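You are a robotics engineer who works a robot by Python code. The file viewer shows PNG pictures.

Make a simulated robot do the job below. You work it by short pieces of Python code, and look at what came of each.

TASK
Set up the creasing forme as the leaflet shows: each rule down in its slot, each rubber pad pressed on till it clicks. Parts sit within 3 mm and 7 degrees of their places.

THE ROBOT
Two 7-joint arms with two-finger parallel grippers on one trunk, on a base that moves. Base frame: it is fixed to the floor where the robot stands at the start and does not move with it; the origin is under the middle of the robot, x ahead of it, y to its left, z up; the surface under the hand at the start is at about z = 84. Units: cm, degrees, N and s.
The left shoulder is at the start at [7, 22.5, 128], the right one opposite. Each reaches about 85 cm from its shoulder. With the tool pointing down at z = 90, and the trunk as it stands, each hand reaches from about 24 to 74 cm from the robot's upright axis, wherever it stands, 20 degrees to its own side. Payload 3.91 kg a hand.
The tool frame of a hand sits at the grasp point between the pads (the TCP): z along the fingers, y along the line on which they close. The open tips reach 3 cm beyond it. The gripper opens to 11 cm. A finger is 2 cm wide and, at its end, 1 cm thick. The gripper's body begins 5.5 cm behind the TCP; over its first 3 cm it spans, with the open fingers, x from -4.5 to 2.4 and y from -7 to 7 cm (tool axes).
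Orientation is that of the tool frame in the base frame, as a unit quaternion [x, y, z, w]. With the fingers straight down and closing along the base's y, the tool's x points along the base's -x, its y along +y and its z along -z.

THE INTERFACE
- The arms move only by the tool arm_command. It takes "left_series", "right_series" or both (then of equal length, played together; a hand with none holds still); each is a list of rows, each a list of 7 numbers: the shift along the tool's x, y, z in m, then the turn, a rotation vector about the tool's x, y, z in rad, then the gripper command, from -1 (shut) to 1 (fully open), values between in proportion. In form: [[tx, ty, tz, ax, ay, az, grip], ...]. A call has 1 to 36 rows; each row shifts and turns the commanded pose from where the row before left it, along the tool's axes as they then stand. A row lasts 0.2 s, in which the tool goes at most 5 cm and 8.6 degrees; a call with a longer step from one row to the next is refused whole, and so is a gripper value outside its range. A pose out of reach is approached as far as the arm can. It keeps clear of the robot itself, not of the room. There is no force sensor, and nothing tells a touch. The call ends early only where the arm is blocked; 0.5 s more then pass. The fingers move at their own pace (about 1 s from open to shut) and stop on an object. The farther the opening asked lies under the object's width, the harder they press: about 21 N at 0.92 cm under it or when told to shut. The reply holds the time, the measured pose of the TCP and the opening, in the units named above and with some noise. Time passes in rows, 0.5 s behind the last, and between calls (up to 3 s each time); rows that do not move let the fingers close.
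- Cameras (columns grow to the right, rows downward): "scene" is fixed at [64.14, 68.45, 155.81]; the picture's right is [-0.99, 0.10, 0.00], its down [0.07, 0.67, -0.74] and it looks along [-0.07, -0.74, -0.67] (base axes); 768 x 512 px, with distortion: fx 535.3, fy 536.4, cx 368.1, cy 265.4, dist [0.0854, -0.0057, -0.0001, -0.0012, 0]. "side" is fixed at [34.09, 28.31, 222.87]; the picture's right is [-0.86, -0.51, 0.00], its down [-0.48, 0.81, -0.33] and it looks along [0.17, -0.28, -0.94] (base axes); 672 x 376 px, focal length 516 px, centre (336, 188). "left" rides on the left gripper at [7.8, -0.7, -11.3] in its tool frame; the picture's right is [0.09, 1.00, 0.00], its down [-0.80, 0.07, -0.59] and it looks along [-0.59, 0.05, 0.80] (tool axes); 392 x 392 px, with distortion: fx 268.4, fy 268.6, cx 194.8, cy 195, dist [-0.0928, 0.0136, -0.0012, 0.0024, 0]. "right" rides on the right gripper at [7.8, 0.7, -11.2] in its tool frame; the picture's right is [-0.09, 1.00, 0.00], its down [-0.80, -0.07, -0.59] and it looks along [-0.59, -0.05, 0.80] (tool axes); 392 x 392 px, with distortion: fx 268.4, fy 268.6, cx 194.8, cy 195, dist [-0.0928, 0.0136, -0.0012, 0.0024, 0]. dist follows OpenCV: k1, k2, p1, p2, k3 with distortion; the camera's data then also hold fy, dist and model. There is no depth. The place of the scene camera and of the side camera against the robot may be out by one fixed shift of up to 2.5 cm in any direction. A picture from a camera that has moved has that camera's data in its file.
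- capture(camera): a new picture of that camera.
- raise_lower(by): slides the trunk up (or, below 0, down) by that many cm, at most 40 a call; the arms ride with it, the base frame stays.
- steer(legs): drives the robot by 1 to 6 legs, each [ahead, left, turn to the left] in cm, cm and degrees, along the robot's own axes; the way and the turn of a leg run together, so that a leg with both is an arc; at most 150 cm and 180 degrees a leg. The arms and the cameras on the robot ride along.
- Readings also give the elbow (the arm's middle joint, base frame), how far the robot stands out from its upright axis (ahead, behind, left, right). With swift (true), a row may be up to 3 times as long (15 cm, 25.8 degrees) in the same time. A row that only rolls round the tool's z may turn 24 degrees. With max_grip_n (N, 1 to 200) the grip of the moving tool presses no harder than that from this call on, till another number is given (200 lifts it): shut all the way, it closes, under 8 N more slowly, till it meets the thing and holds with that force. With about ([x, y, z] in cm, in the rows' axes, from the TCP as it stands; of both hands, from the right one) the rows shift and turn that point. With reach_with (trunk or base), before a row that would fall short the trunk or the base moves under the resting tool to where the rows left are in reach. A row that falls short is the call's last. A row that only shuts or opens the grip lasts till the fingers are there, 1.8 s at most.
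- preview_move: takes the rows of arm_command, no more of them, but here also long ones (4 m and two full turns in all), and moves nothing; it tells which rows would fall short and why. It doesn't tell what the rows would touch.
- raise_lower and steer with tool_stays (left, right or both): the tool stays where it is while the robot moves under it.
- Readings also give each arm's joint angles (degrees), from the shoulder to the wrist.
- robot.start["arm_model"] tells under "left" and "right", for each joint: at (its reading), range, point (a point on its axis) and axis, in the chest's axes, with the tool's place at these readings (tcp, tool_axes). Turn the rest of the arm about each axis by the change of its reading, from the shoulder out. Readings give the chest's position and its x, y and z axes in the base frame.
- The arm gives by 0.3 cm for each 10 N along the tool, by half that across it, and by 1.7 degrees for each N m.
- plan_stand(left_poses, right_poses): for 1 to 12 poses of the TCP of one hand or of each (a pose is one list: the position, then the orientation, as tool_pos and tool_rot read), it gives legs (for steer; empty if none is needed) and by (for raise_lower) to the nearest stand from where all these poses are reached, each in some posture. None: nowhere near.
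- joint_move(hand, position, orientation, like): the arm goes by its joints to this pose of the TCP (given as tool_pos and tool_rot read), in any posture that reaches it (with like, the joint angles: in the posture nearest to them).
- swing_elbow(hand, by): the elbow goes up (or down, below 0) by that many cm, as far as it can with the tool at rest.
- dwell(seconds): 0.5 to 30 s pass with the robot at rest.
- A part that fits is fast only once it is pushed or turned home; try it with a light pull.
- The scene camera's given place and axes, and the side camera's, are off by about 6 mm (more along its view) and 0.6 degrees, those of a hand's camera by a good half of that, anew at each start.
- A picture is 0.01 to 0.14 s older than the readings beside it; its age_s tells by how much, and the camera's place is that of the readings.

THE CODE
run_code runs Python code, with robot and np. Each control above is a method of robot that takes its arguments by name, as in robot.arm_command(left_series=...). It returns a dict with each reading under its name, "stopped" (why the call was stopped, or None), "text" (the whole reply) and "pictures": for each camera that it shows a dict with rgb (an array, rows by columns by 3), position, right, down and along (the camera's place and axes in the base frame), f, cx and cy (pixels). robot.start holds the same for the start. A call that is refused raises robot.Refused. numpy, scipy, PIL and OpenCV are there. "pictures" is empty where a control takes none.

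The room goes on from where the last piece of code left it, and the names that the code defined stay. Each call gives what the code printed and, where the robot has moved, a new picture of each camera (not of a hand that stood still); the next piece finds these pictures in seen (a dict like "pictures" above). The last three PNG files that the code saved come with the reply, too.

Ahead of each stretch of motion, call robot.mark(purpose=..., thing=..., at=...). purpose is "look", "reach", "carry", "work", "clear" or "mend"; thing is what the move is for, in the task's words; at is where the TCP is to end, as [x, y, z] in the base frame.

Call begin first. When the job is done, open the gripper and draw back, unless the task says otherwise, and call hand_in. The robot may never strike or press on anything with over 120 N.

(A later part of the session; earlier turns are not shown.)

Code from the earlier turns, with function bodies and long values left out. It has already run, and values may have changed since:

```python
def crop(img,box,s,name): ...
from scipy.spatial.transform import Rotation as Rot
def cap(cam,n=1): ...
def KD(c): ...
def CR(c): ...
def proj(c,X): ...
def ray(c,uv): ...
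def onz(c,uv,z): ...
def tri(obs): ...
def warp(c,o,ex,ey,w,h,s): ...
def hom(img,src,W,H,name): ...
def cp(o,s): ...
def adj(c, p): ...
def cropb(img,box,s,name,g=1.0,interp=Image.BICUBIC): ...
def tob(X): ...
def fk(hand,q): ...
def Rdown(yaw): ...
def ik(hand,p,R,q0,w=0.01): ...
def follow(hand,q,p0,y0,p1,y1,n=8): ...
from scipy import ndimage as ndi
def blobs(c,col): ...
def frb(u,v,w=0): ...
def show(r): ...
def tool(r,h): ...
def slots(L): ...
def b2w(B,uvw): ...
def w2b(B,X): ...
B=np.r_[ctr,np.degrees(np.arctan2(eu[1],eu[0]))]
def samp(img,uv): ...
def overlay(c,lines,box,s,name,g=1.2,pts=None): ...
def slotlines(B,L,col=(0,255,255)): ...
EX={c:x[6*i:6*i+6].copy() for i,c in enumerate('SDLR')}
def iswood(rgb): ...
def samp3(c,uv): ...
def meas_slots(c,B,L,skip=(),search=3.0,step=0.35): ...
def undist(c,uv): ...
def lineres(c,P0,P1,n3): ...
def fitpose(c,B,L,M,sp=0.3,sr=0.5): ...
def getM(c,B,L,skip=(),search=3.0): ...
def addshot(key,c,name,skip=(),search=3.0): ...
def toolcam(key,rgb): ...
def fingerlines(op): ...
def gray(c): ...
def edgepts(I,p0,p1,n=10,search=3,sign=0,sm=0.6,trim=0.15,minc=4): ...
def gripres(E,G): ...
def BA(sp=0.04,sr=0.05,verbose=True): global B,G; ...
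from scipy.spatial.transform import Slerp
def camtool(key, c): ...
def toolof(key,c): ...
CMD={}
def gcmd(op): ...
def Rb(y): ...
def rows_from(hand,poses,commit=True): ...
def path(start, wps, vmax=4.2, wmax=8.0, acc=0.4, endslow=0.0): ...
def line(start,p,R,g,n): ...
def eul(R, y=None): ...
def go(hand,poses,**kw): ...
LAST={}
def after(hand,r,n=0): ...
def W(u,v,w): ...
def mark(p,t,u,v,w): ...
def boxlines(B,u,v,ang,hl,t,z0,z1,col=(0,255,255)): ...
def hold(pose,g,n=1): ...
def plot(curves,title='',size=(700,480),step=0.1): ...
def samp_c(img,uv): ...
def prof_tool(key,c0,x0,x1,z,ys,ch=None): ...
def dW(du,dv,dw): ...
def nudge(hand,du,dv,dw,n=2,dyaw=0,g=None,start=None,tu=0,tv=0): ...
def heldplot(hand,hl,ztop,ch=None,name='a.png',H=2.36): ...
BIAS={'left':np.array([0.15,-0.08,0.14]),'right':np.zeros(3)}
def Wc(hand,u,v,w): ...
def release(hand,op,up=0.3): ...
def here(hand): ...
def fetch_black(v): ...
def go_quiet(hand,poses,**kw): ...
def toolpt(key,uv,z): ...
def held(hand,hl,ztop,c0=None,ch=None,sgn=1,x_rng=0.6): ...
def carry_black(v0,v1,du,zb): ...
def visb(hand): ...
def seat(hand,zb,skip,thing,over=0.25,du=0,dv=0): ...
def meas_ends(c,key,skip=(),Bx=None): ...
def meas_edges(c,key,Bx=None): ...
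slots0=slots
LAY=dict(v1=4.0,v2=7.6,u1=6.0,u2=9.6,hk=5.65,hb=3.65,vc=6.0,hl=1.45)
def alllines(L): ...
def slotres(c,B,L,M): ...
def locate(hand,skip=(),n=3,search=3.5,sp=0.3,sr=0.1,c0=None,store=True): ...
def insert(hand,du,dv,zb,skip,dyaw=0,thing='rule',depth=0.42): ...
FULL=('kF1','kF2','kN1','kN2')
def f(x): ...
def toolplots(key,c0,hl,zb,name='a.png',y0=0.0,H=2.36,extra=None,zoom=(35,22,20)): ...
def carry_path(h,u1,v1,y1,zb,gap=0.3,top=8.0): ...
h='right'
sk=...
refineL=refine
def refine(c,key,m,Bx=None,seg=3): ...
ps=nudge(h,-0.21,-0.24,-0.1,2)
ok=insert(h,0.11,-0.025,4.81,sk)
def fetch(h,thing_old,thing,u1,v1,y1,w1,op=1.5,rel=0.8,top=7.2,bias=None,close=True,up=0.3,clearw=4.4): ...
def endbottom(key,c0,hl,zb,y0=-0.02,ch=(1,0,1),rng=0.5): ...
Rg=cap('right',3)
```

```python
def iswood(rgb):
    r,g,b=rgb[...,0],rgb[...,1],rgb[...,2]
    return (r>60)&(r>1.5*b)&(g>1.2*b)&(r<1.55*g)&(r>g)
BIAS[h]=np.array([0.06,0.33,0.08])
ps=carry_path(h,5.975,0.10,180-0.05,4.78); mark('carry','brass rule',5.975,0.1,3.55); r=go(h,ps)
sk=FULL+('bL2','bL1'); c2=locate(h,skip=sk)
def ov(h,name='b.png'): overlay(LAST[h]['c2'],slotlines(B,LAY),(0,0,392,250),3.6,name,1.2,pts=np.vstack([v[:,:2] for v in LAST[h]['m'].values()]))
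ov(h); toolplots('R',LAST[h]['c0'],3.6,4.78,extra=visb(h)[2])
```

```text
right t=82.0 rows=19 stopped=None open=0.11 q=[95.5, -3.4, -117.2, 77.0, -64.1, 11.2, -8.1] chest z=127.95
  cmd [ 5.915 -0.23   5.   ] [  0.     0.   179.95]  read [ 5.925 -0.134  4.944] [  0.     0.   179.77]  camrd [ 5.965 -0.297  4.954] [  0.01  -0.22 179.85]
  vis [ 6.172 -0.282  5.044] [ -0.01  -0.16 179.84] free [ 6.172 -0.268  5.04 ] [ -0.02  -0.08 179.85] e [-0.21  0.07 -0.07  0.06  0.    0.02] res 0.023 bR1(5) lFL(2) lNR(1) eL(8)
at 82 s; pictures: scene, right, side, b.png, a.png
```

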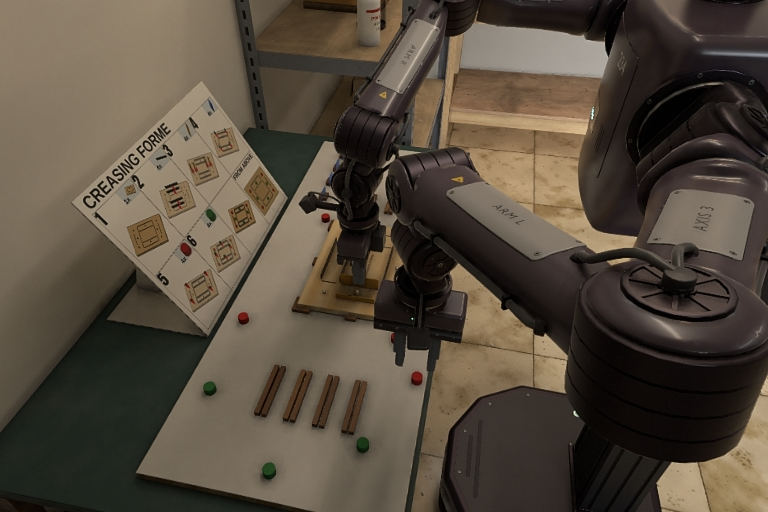

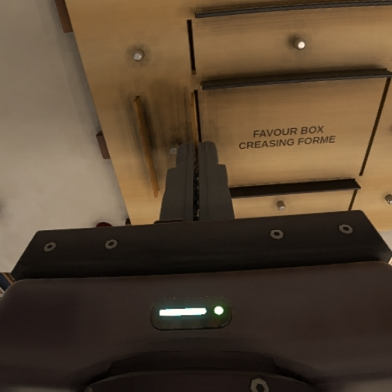

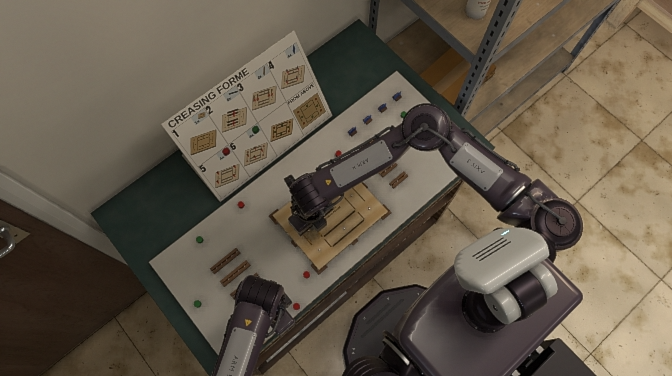

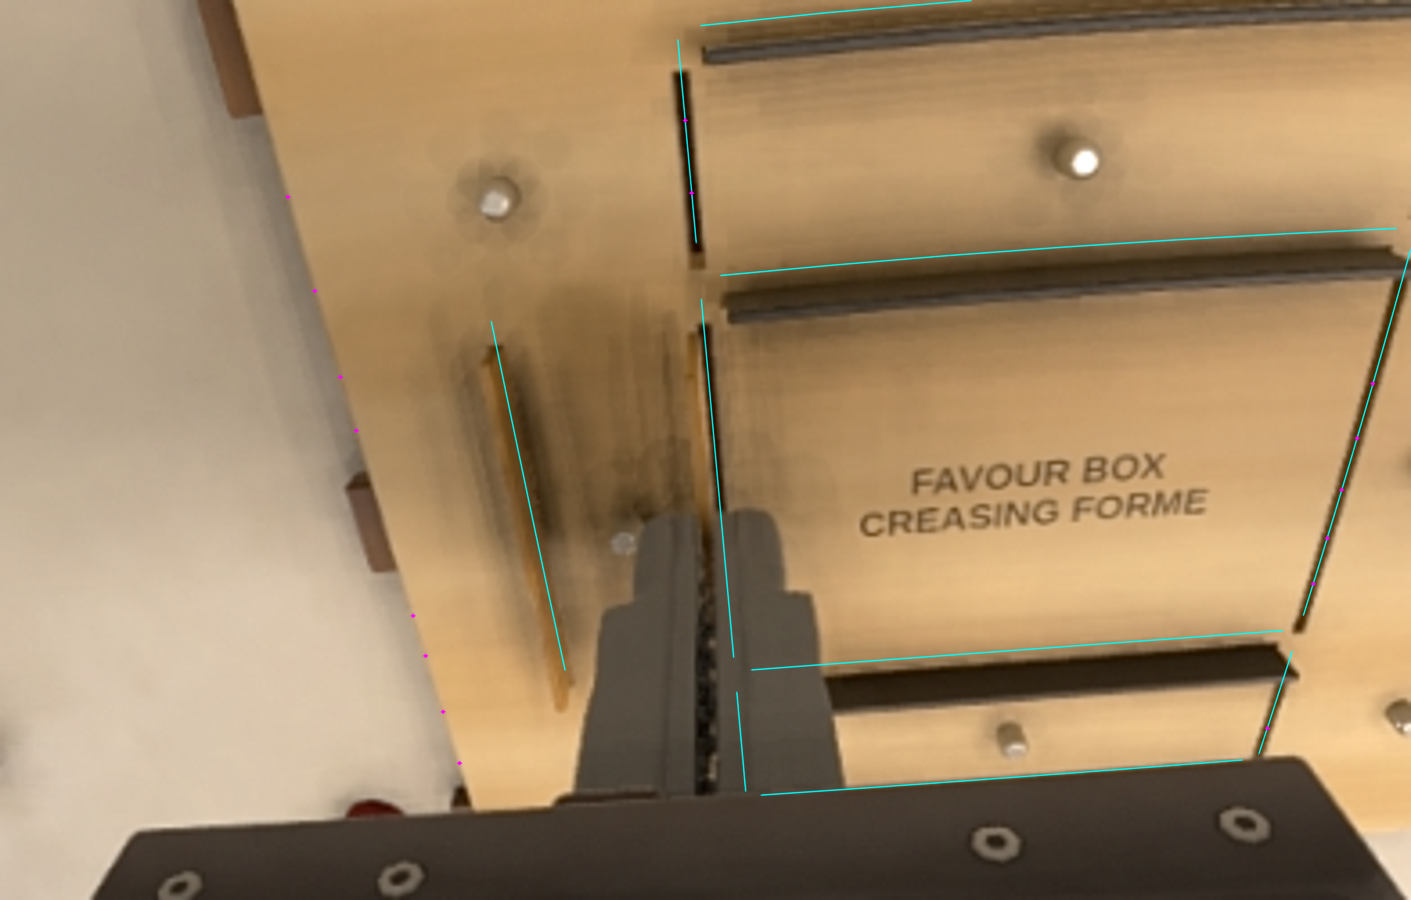

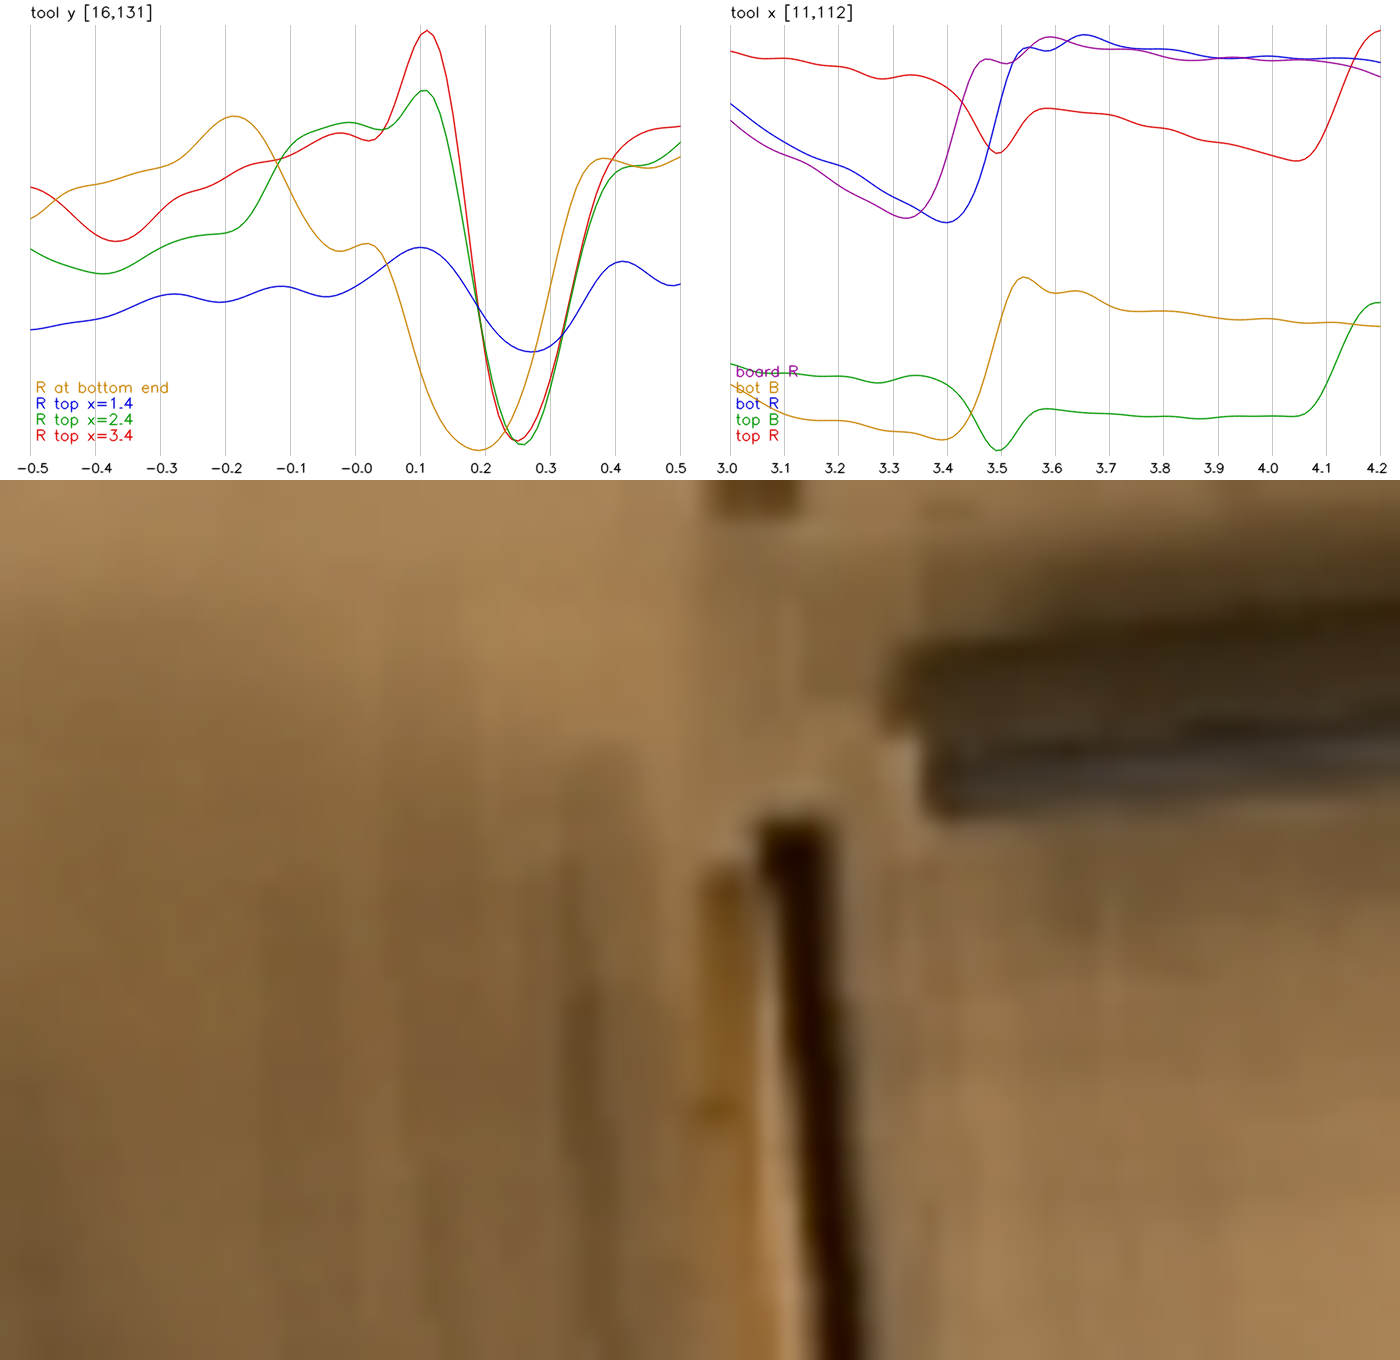

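```python
def locate(hand,skip=(),n=3,search=3.5,sp=0.3,sr=0.1,c0=None,store=True,guess=None):
    key=hand[0].upper(); c0=c0 or cap(hand,n); c=adj(c0,EX[key])
    g=w2b(B,CMD[hand][0])+BIAS[hand] if guess is None else np.array(guess,float); cur=w2b(B,camtool(key,c)[0]); c=dict(c); c['position']=c['position']+dW(g[0]-cur[0],g[1]-cur[1],0)
    M,m,c2=getM(c,B,LAY,skip,search)
    best=(-1,None)
    for du,dv in [(0,0),(0,.15),(0,-.15),(.15,0),(-.15,0),(0,.3),(0,-.3),(.3,0),(-.3,0)]:
        cc=dict(c2); cc['position']=c2['position']+dW(du,dv,0); e=meas_ends(cc,key,skip)
        if len(e)>best[0]+0.5: best=(len(e),e)
    m.update(best[1]); M={k:undist(c,v[:,:2]) for k,v in m.items()}; c2=adj(c,fitpose(c,B,LAY,M,sp,sr))
    m=refine(c2,key,meas_slots(c2,B,LAY,skip,1.5))
    for it in range(2):
        m.update(meas_ends(c2,key,skip)); m.update(meas_edges(c2,key)); M={k:undist(c,v[:,:2]) for k,v in m.items()}
        e=fitpose(c,B,LAY,M,sp,sr); c2=adj(c,e)
    ef=fitpose(c,B,LAY,M,2,2)
    p,R=camtool(key,c2); pf,Rf=camtool(key,adj(c,ef))
    print('  vis',w2b(B,p).round(3),eul(R).round(2),'free',w2b(B,pf).round(3),eul(Rf).round(2),'vis-cmd',(w2b(B,p)-w2b(B,CMD[hand][0])).round(3),'res',np.std(slotres(c2,B,LAY,M)).round(3),' '.join(k+(str(len(v)).join('()') if k[-1] not in '+-' else '') for k,v in M.items()))
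    if store: LAST[hand].update(c0=c0,c2=c2,M=M,m=m,vis=(p,R),visf=(pf,Rf),cf=adj(c,ef),skip=skip)
    return c2
c2=locate(h,skip=sk,c0=LAST[h]['c0'])
ps=nudge(h,-0.05,0.0,-0.1,2); r=go(h,ps+hold(ps[-1],-1)); c2=locate(h,skip=sk)
toolplots('R',LAST[h]['c0'],3.6,4.78,extra=visb(h)[2])
```

```text
vis [6.159 0.131 5.04 ] [  0.04  -0.1  179.9 ] free [6.157 0.123 5.044] [  0.06  -0.01 179.9 ] vis-cmd [0.244 0.361 0.04 ] res 0.031 bR1(5) lFL(2) lNR(1) bR1- lFL+ eL(8)
right t=82.7 rows=3 stopped=None open=0.11 q=[95.5, -3.4, -117.2, 77.0, -64.1, 11.2, -8.1] chest z=127.95
  cmd [ 5.865 -0.23   4.9  ] [  0.     0.   179.95]  read [ 5.925 -0.134  4.944] [  0.     0.   179.77]  camrd [ 5.953 -0.305  4.956] [  0.01  -0.23 179.84]
  vis [6.135 0.091 4.986] [  0.05  -0.11 179.89] free [6.133 0.082 4.99 ] [  0.06  -0.01 179.9 ] vis-cmd [0.27  0.321 0.086] res 0.031 bR1(5) lFL(2) lNR(1) bR1- lFL+ eL(8)
at 83 s; pictures: scene, side, a.png
```

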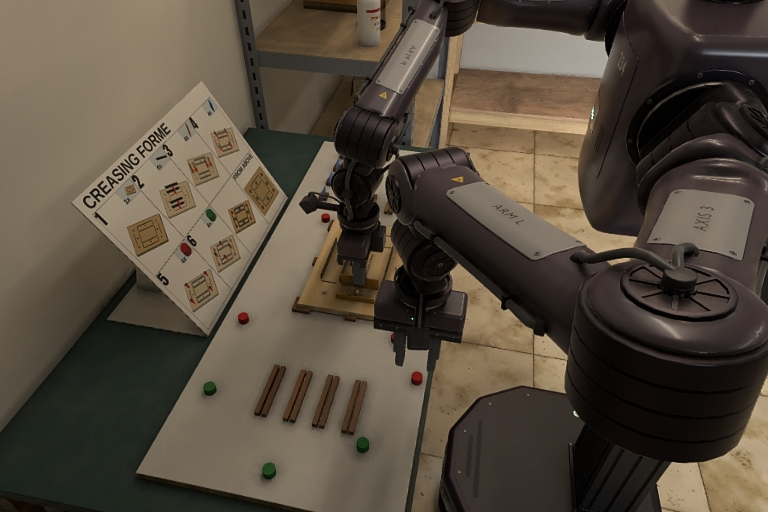

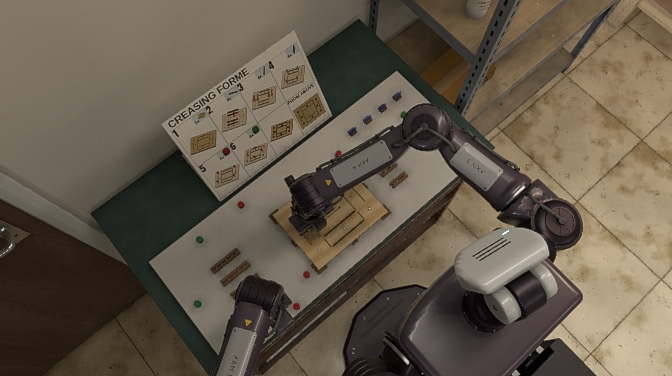

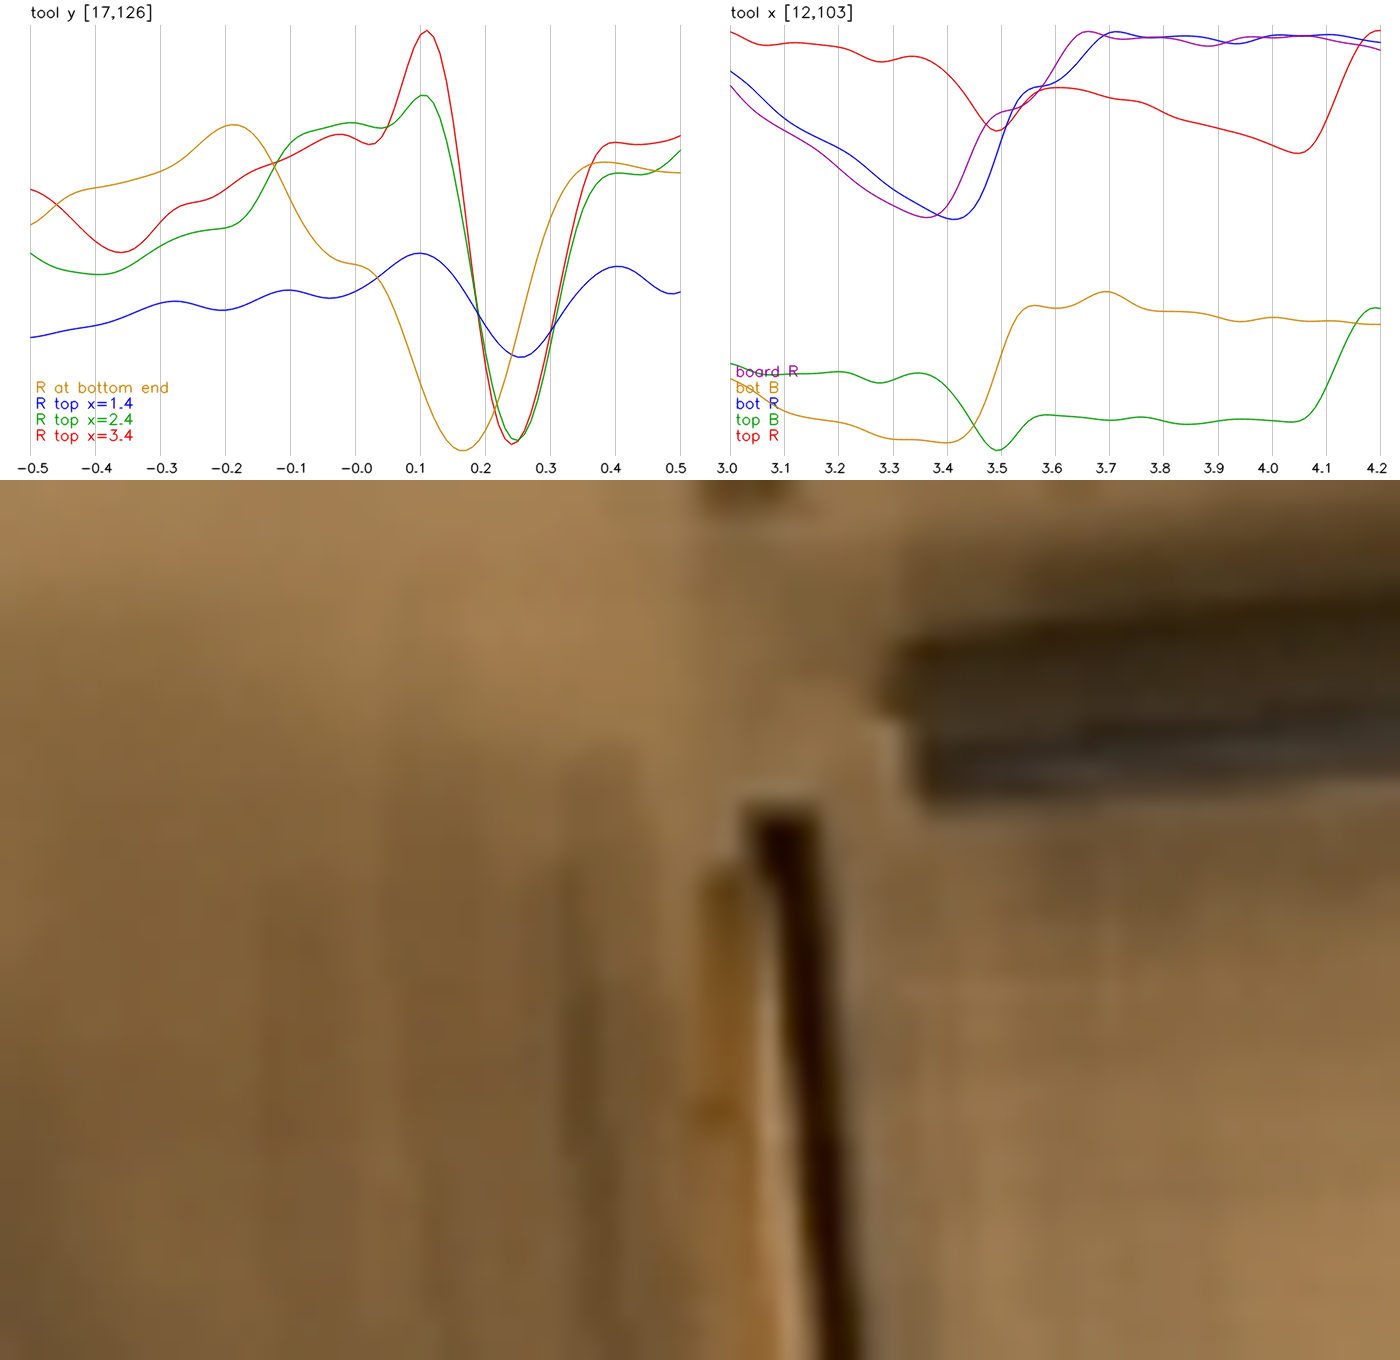

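```python
ps=nudge(h,-0.06,0.03,-0.09,1); r=go(h,ps+hold(ps[-1],-1)); c2=locate(h,skip=sk)
toolplots('R',LAST[h]['c0'],3.6,4.78,extra=visb(h)[2])
```

```text
right t=83.3 rows=2 stopped=None open=0.11 q=[95.4, -3.2, -117.4, 76.9, -63.9, 11.1, -8.3] chest z=127.95
  cmd [ 5.805 -0.2    4.81 ] [  0.     0.   179.95]  read [ 5.864 -0.219  4.934] [  0.     0.   179.77]  camrd [ 5.912 -0.194  4.79 ] [  0.    -0.12 179.81]
  vis [6.021 0.162 4.879] [ -0.02  -0.1  179.88] free [6.024 0.16  4.873] [ -0.06  -0.08 179.89] vis-cmd [0.216 0.362 0.069] res 0.022 bR1(5) lFL(2) lNR(1) bR1- lFL+ eL(8)
at 83 s; pictures: scene, side, a.png
```

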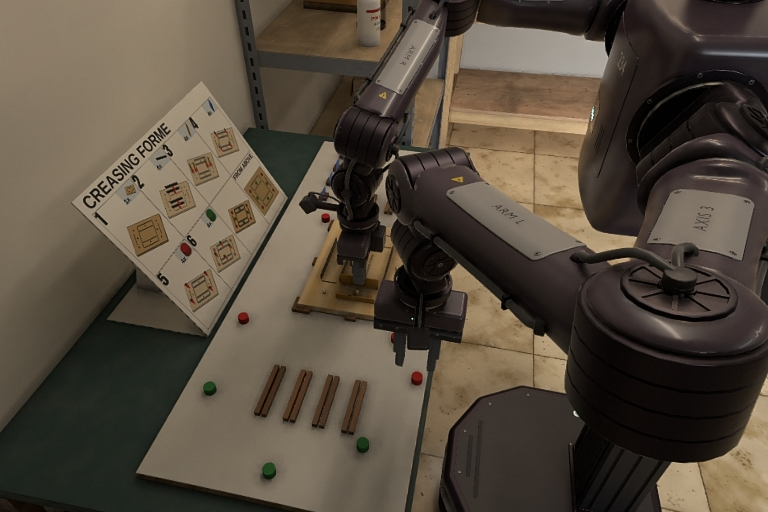

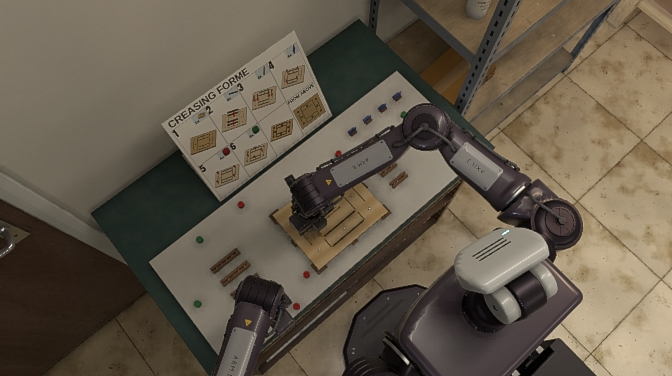

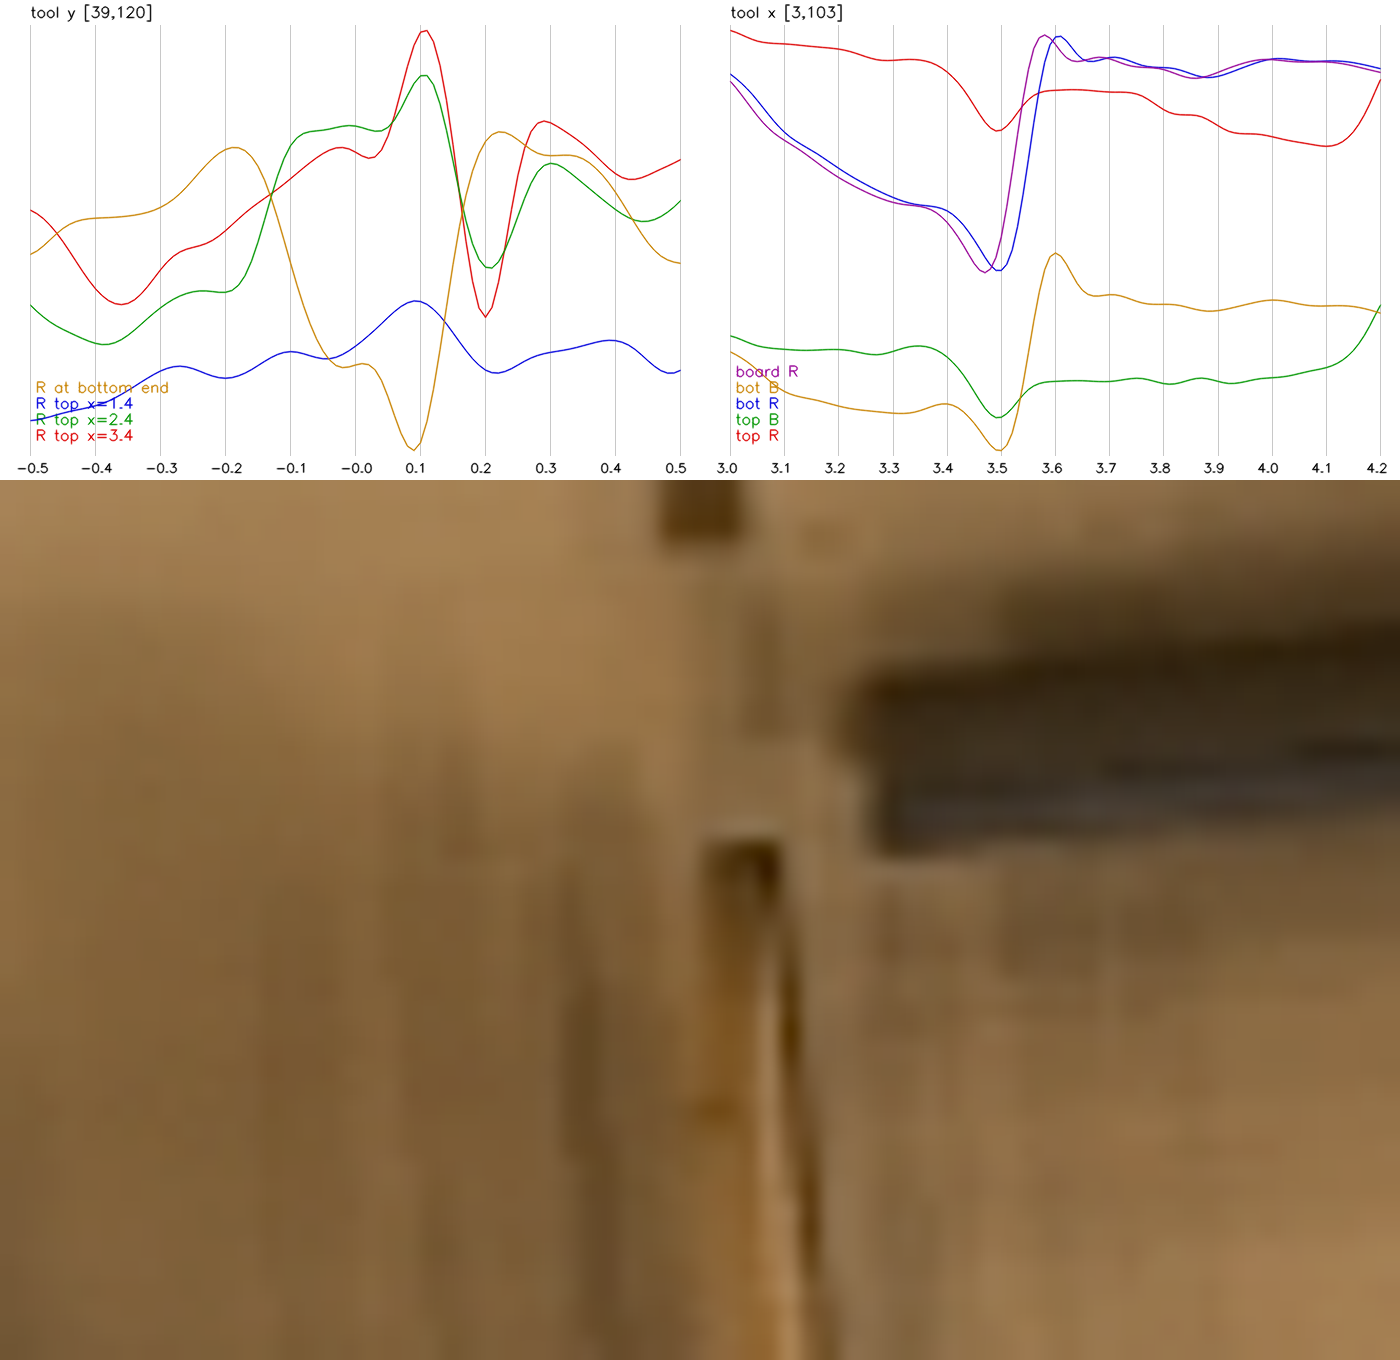

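```python
def insert(hand,du,dv,zb,skip,dyaw=0,depth=0.42,loc=None):
    w=visb(hand)[2]; gap=w-zb; dz=max(gap-0.12,np.sqrt(max(0,0.11**2-du**2-dv**2)),0)
    a=nudge(hand,du,dv,-dz,1,dyaw=dyaw); a+=hold(a[-1],-1); a+=nudge(hand,0,0,-(gap-dz+depth+0.05),3,start=a[-1])
    go(hand,a); (loc or locate)(hand,skip=skip,n=2); w2=visb(hand)[2]; print('  depth',round(zb-w2,3))
    return zb-w2>depth-0.14
BIAS[h]=np.array([0.2,0.35,0.07])
ok=insert(h,-0.04,-0.045,4.78,sk)
if ok: seat(h,4.76,sk,'brass rule',over=0.3)
toolplots('R',LAST[h]['c0'],3.6,4.78,extra=visb(h)[2])
```

```text
right t=84.6 rows=5 stopped=None open=0.11 q=[96.2, -3.5, -118.8, 77.5, -62.3, 11.9, -7.4] chest z=127.7
  cmd [ 5.765 -0.245  4.241] [  0.     0.   179.95]  read [ 5.767 -0.133  4.334] [  0.11  -0.02 179.89]  camrd [ 5.809 -0.195  4.317] [  0.11  -0.09 179.93]
  vis [5.96  0.097 4.36 ] [  0.1   -0.06 179.97] free [5.963 0.089 4.358] [  0.07   0.04 179.96] vis-cmd [0.195 0.342 0.119] res 0.043 bR1(4) lFL(2) bR1- lFL+ eL(8)
  depth 0.42
right t=85.4 rows=3 stopped=None open=0.11 q=[95.1, -3.8, -119.3, 76.8, -61.8, 11.3, -7.6] chest z=127.71
  cmd [ 5.765 -0.245  3.141] [  0.     0.   179.95]  read [ 5.75  -0.339  3.414] [  0.02   0.11 179.89]  camrd [ 5.784 -0.386  3.348] [  0.13  -0.17 179.87]
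  vis [5.965 0.021 3.463] [  0.08  -0.18 179.97] free [5.964 0.024 3.459] [  0.08  -0.25 179.98] vis-cmd [0.2   0.266 0.322] res 0.087 bR1(3) lFL(1) bR1- lFL- lFL+ eL(7)
  seated depth 1.297
at 85 s; pictures: scene, right, side, a.png
```

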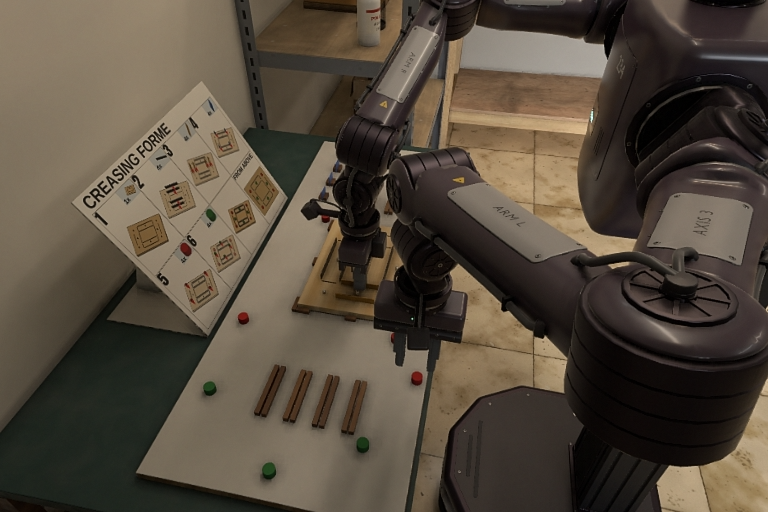

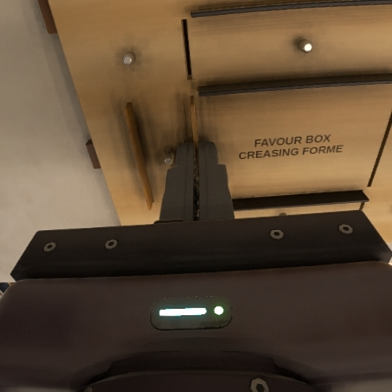

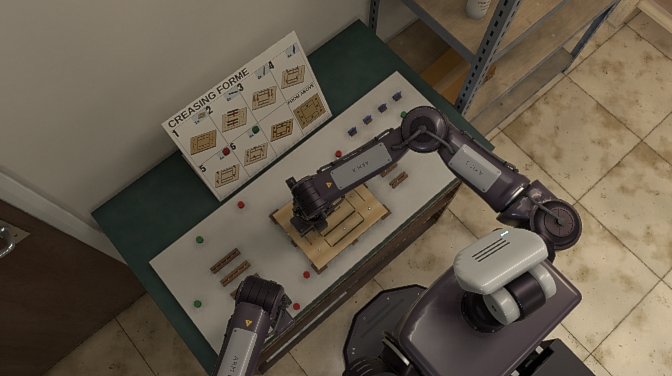

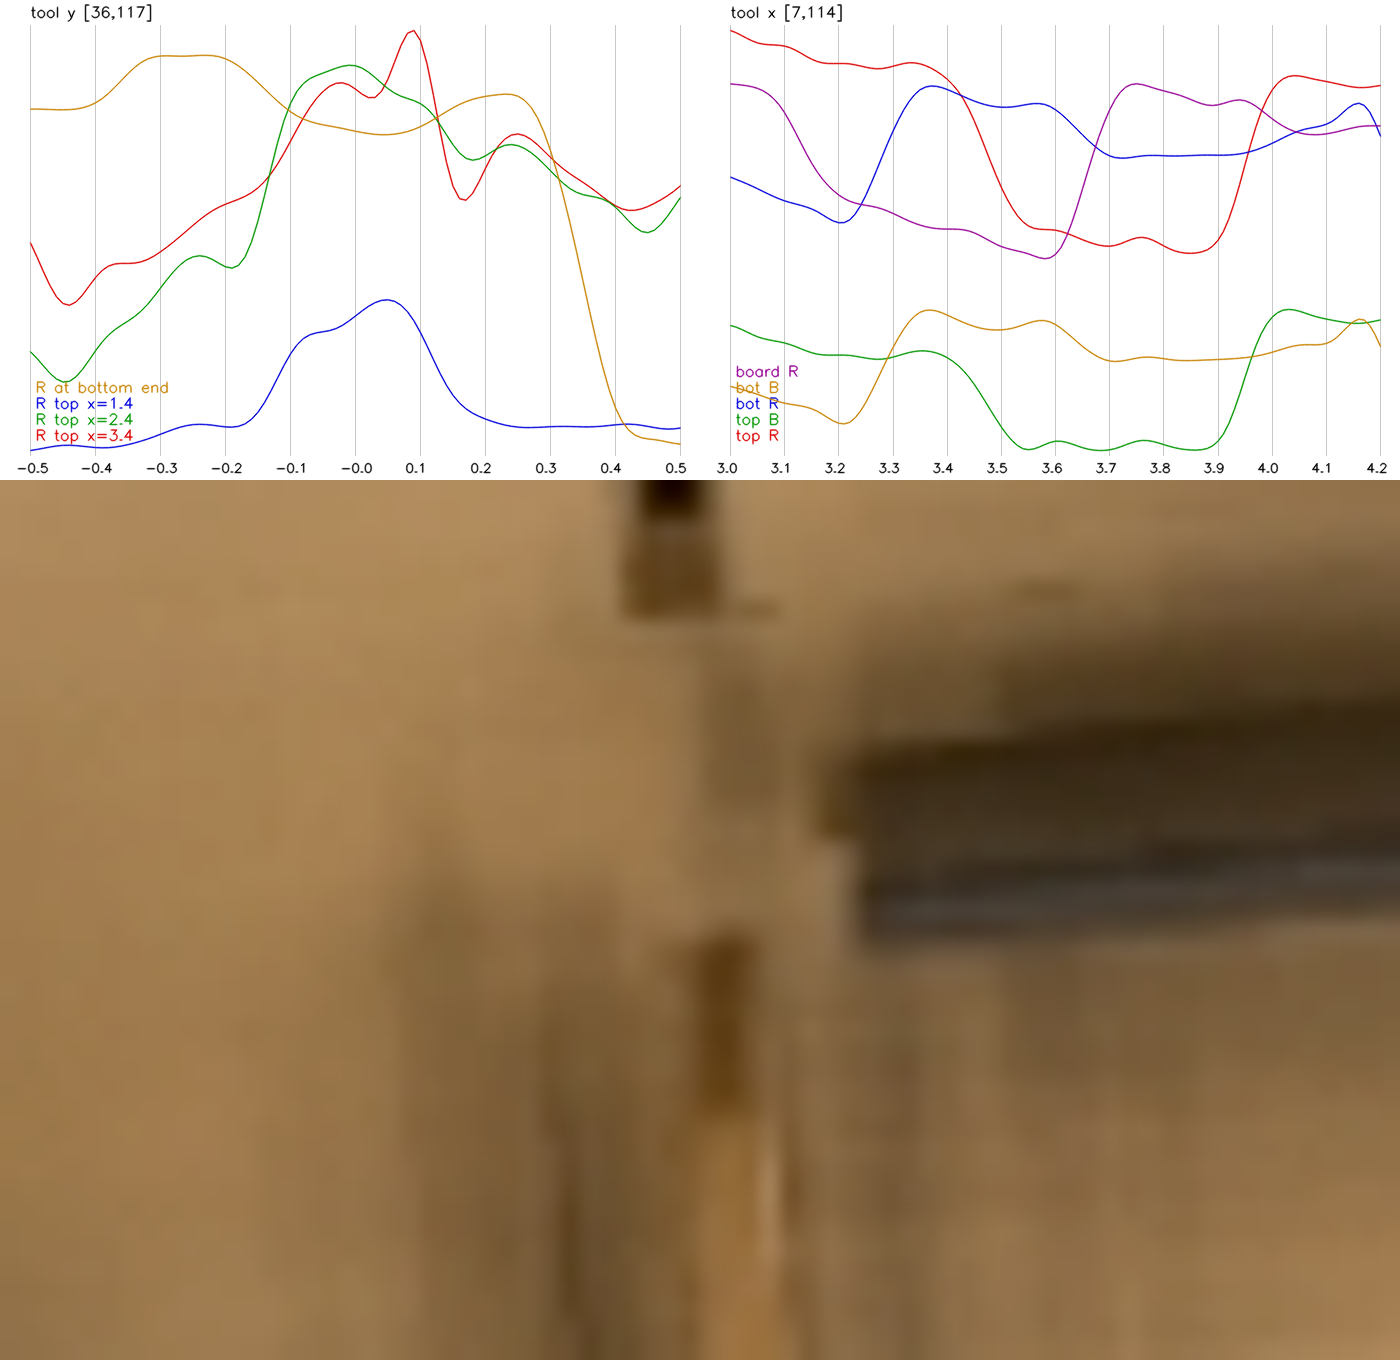

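```python
r=fetch(h,'brass rule','brass rule',-21.5,4.0,90-0.05,3.2,bias=(-0.1,0.07,0.08))
Rg=cap('right',3); xe=endbottom('R',Rg,3.6,4.68)
assert 0.05<r['right_opening']<0.25 and abs(xe-3.55)<0.3
BIAS[h]=np.array([0.17,0.35,0.06])
ps=carry_path(h,-6.03,3.55-xe,180,4.68); mark('carry','brass rule',-6.03,3.55-xe,3.48); r=go(h,ps)
sk=FULL+('bL2','bL1','bR1'); c2=locate(h,skip=sk)
ov(h); toolplots('R',LAST[h]['c0'],3.6,4.68,extra=visb(h)[2])
```

```text
(t 86.3 open 0.84 stopped None [ 5.7  -0.25  3.47] )
right t=90.9 rows=20 stopped=None open=0.11 q=[91.4, 39.2, -113.9, 88.3, -67.0, 1.9, 49.3] chest z=127.76
  cmd [-21.4    3.93   3.12] [ 0.    0.   89.95]  read [-21.566   3.906   3.174] [ 0.2  -0.28 90.09]  camrd [-21.527   3.821   3.005] [ 0.11 -0.3  90.1 ]
  bottom end x 3.475 y -0.12 0.055
right t=94.8 rows=19 stopped=None open=0.11 q=[98.2, 18.0, -119.4, 94.2, -62.4, 5.6, -14.0] chest z=127.94
  cmd [-6.2   -0.275  4.92 ] [   0.    0. -180.]  read [-6.181 -0.356  4.934] [  0.13   0.09 179.64]  camrd [-6.183 -0.287  4.883] [  0.13   0.01 179.77]
  vis [-6.085 -0.02   5.008] [  0.19   0.05 179.8 ] free [-6.096 -0.038  5.015] [  0.3    0.26 179.82] vis-cmd [0.115 0.255 0.088] res 0.111 bR2(6) lNL(1) lFR(2) bR2- bR2+ lFR- lFR+ eR(8)
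at 95 s; pictures: scene, right, side, b.png, a.png
```

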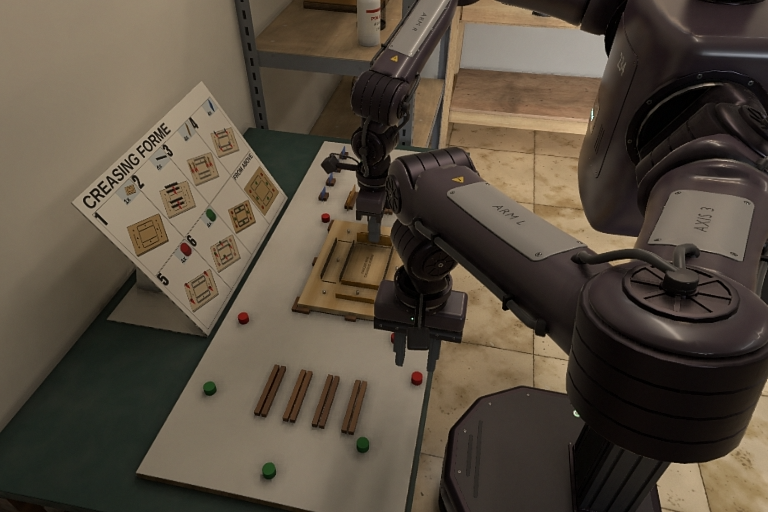

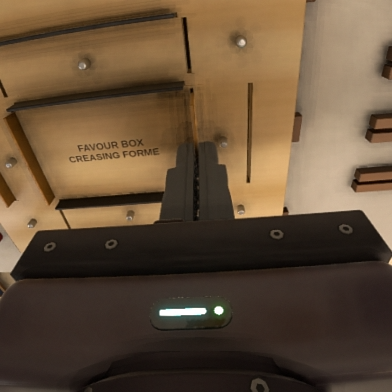

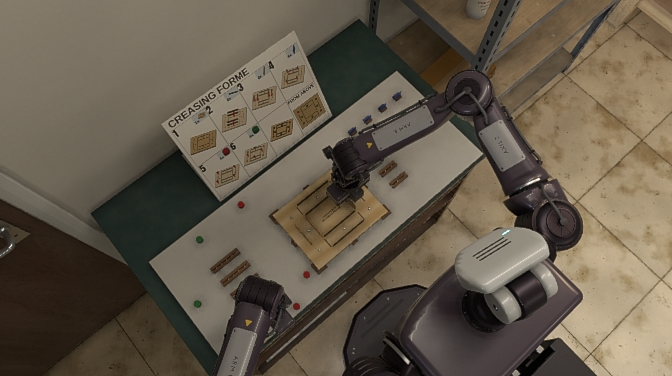

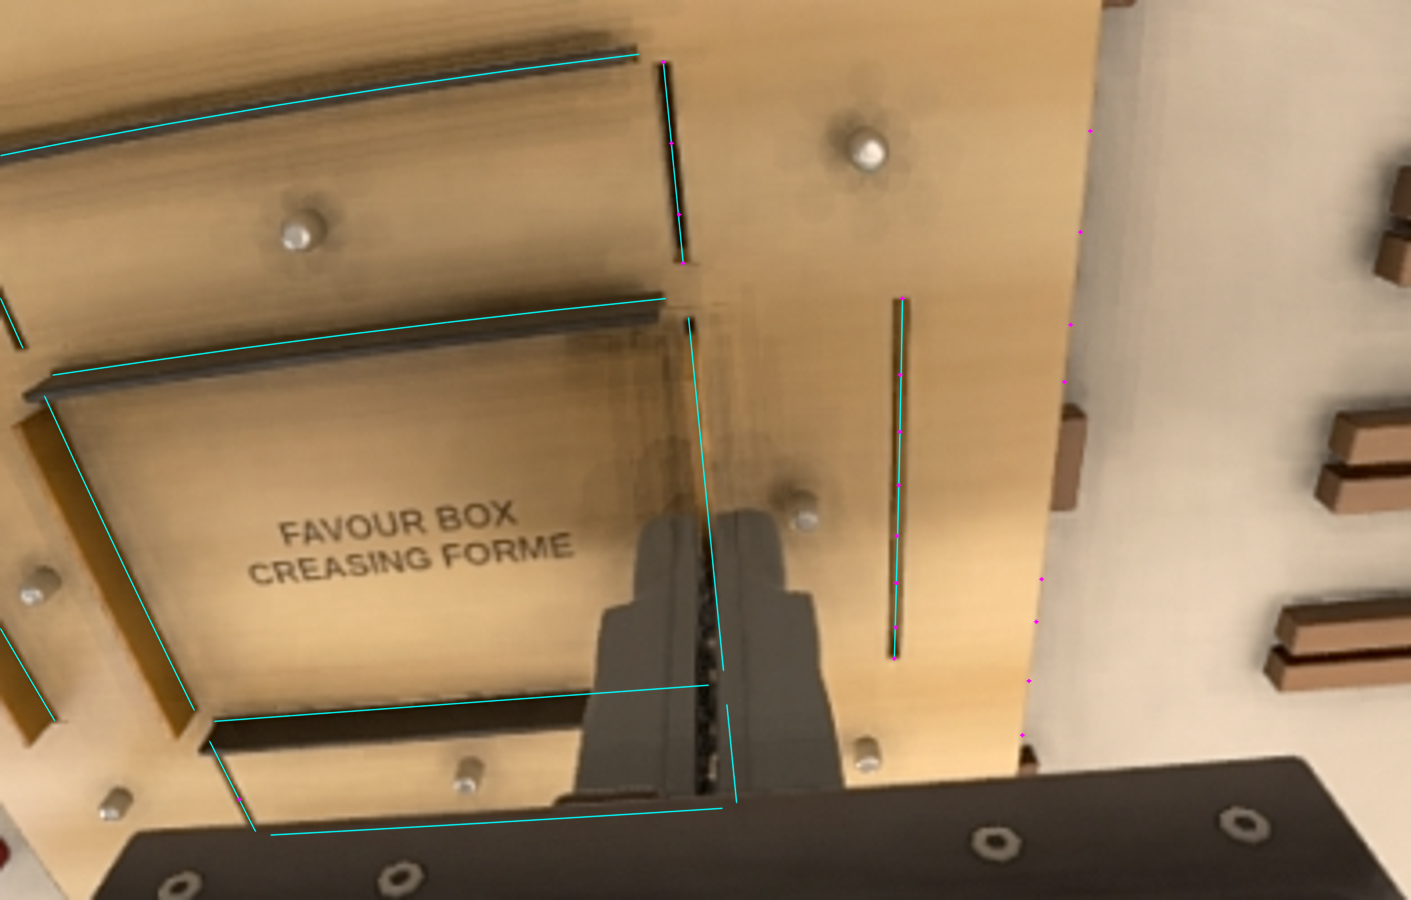

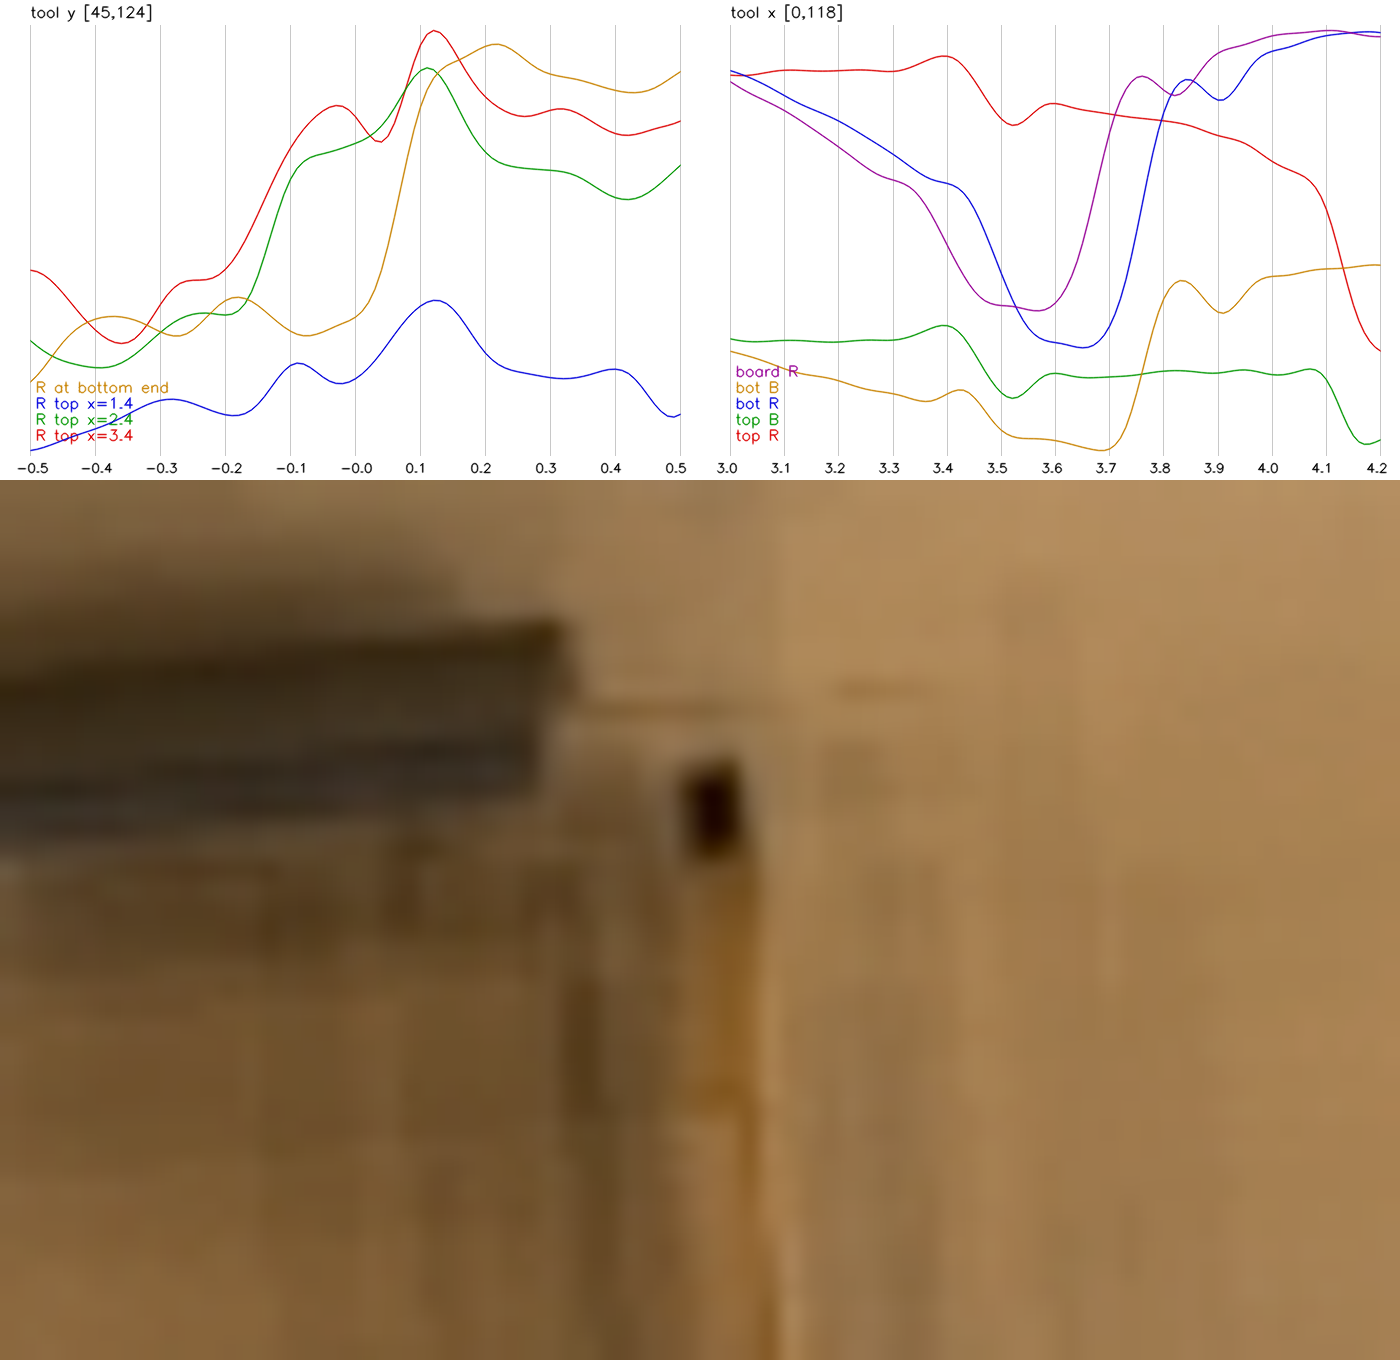

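```python
ok=insert(h,0.04,0.09,4.68,sk,dyaw=0.15)
if ok: seat(h,4.68,sk,'brass rule',over=0.25)
toolplots('R',LAST[h]['c0'],3.6,4.68,extra=visb(h)[2])
```

```text
right t=96.0 rows=5 stopped=None open=0.11 q=[97.6, 17.3, -119.7, 93.0, -62.1, 5.8, -15.0] chest z=127.96
  cmd [-6.16  -0.185  4.122] [   0.      0.   -179.85]  read [-6.156 -0.217  4.524] [   0.      0.   -179.77]  camrd [-5.996 -0.201  4.468] [   0.11   -0.02 -179.67]
  vis [-5.903  0.107  4.596] [   0.18    0.04 -179.66] free [-5.919  0.073  4.614] [   0.36    0.49 -179.65] vis-cmd [0.257 0.292 0.474] res 0.145 bR2(6) lNL(1) lFR(2) bR2- bR2+ lFR- lFR+ eR(8)
  depth 0.084
at 96 s; pictures: scene, right, side, a.png
```

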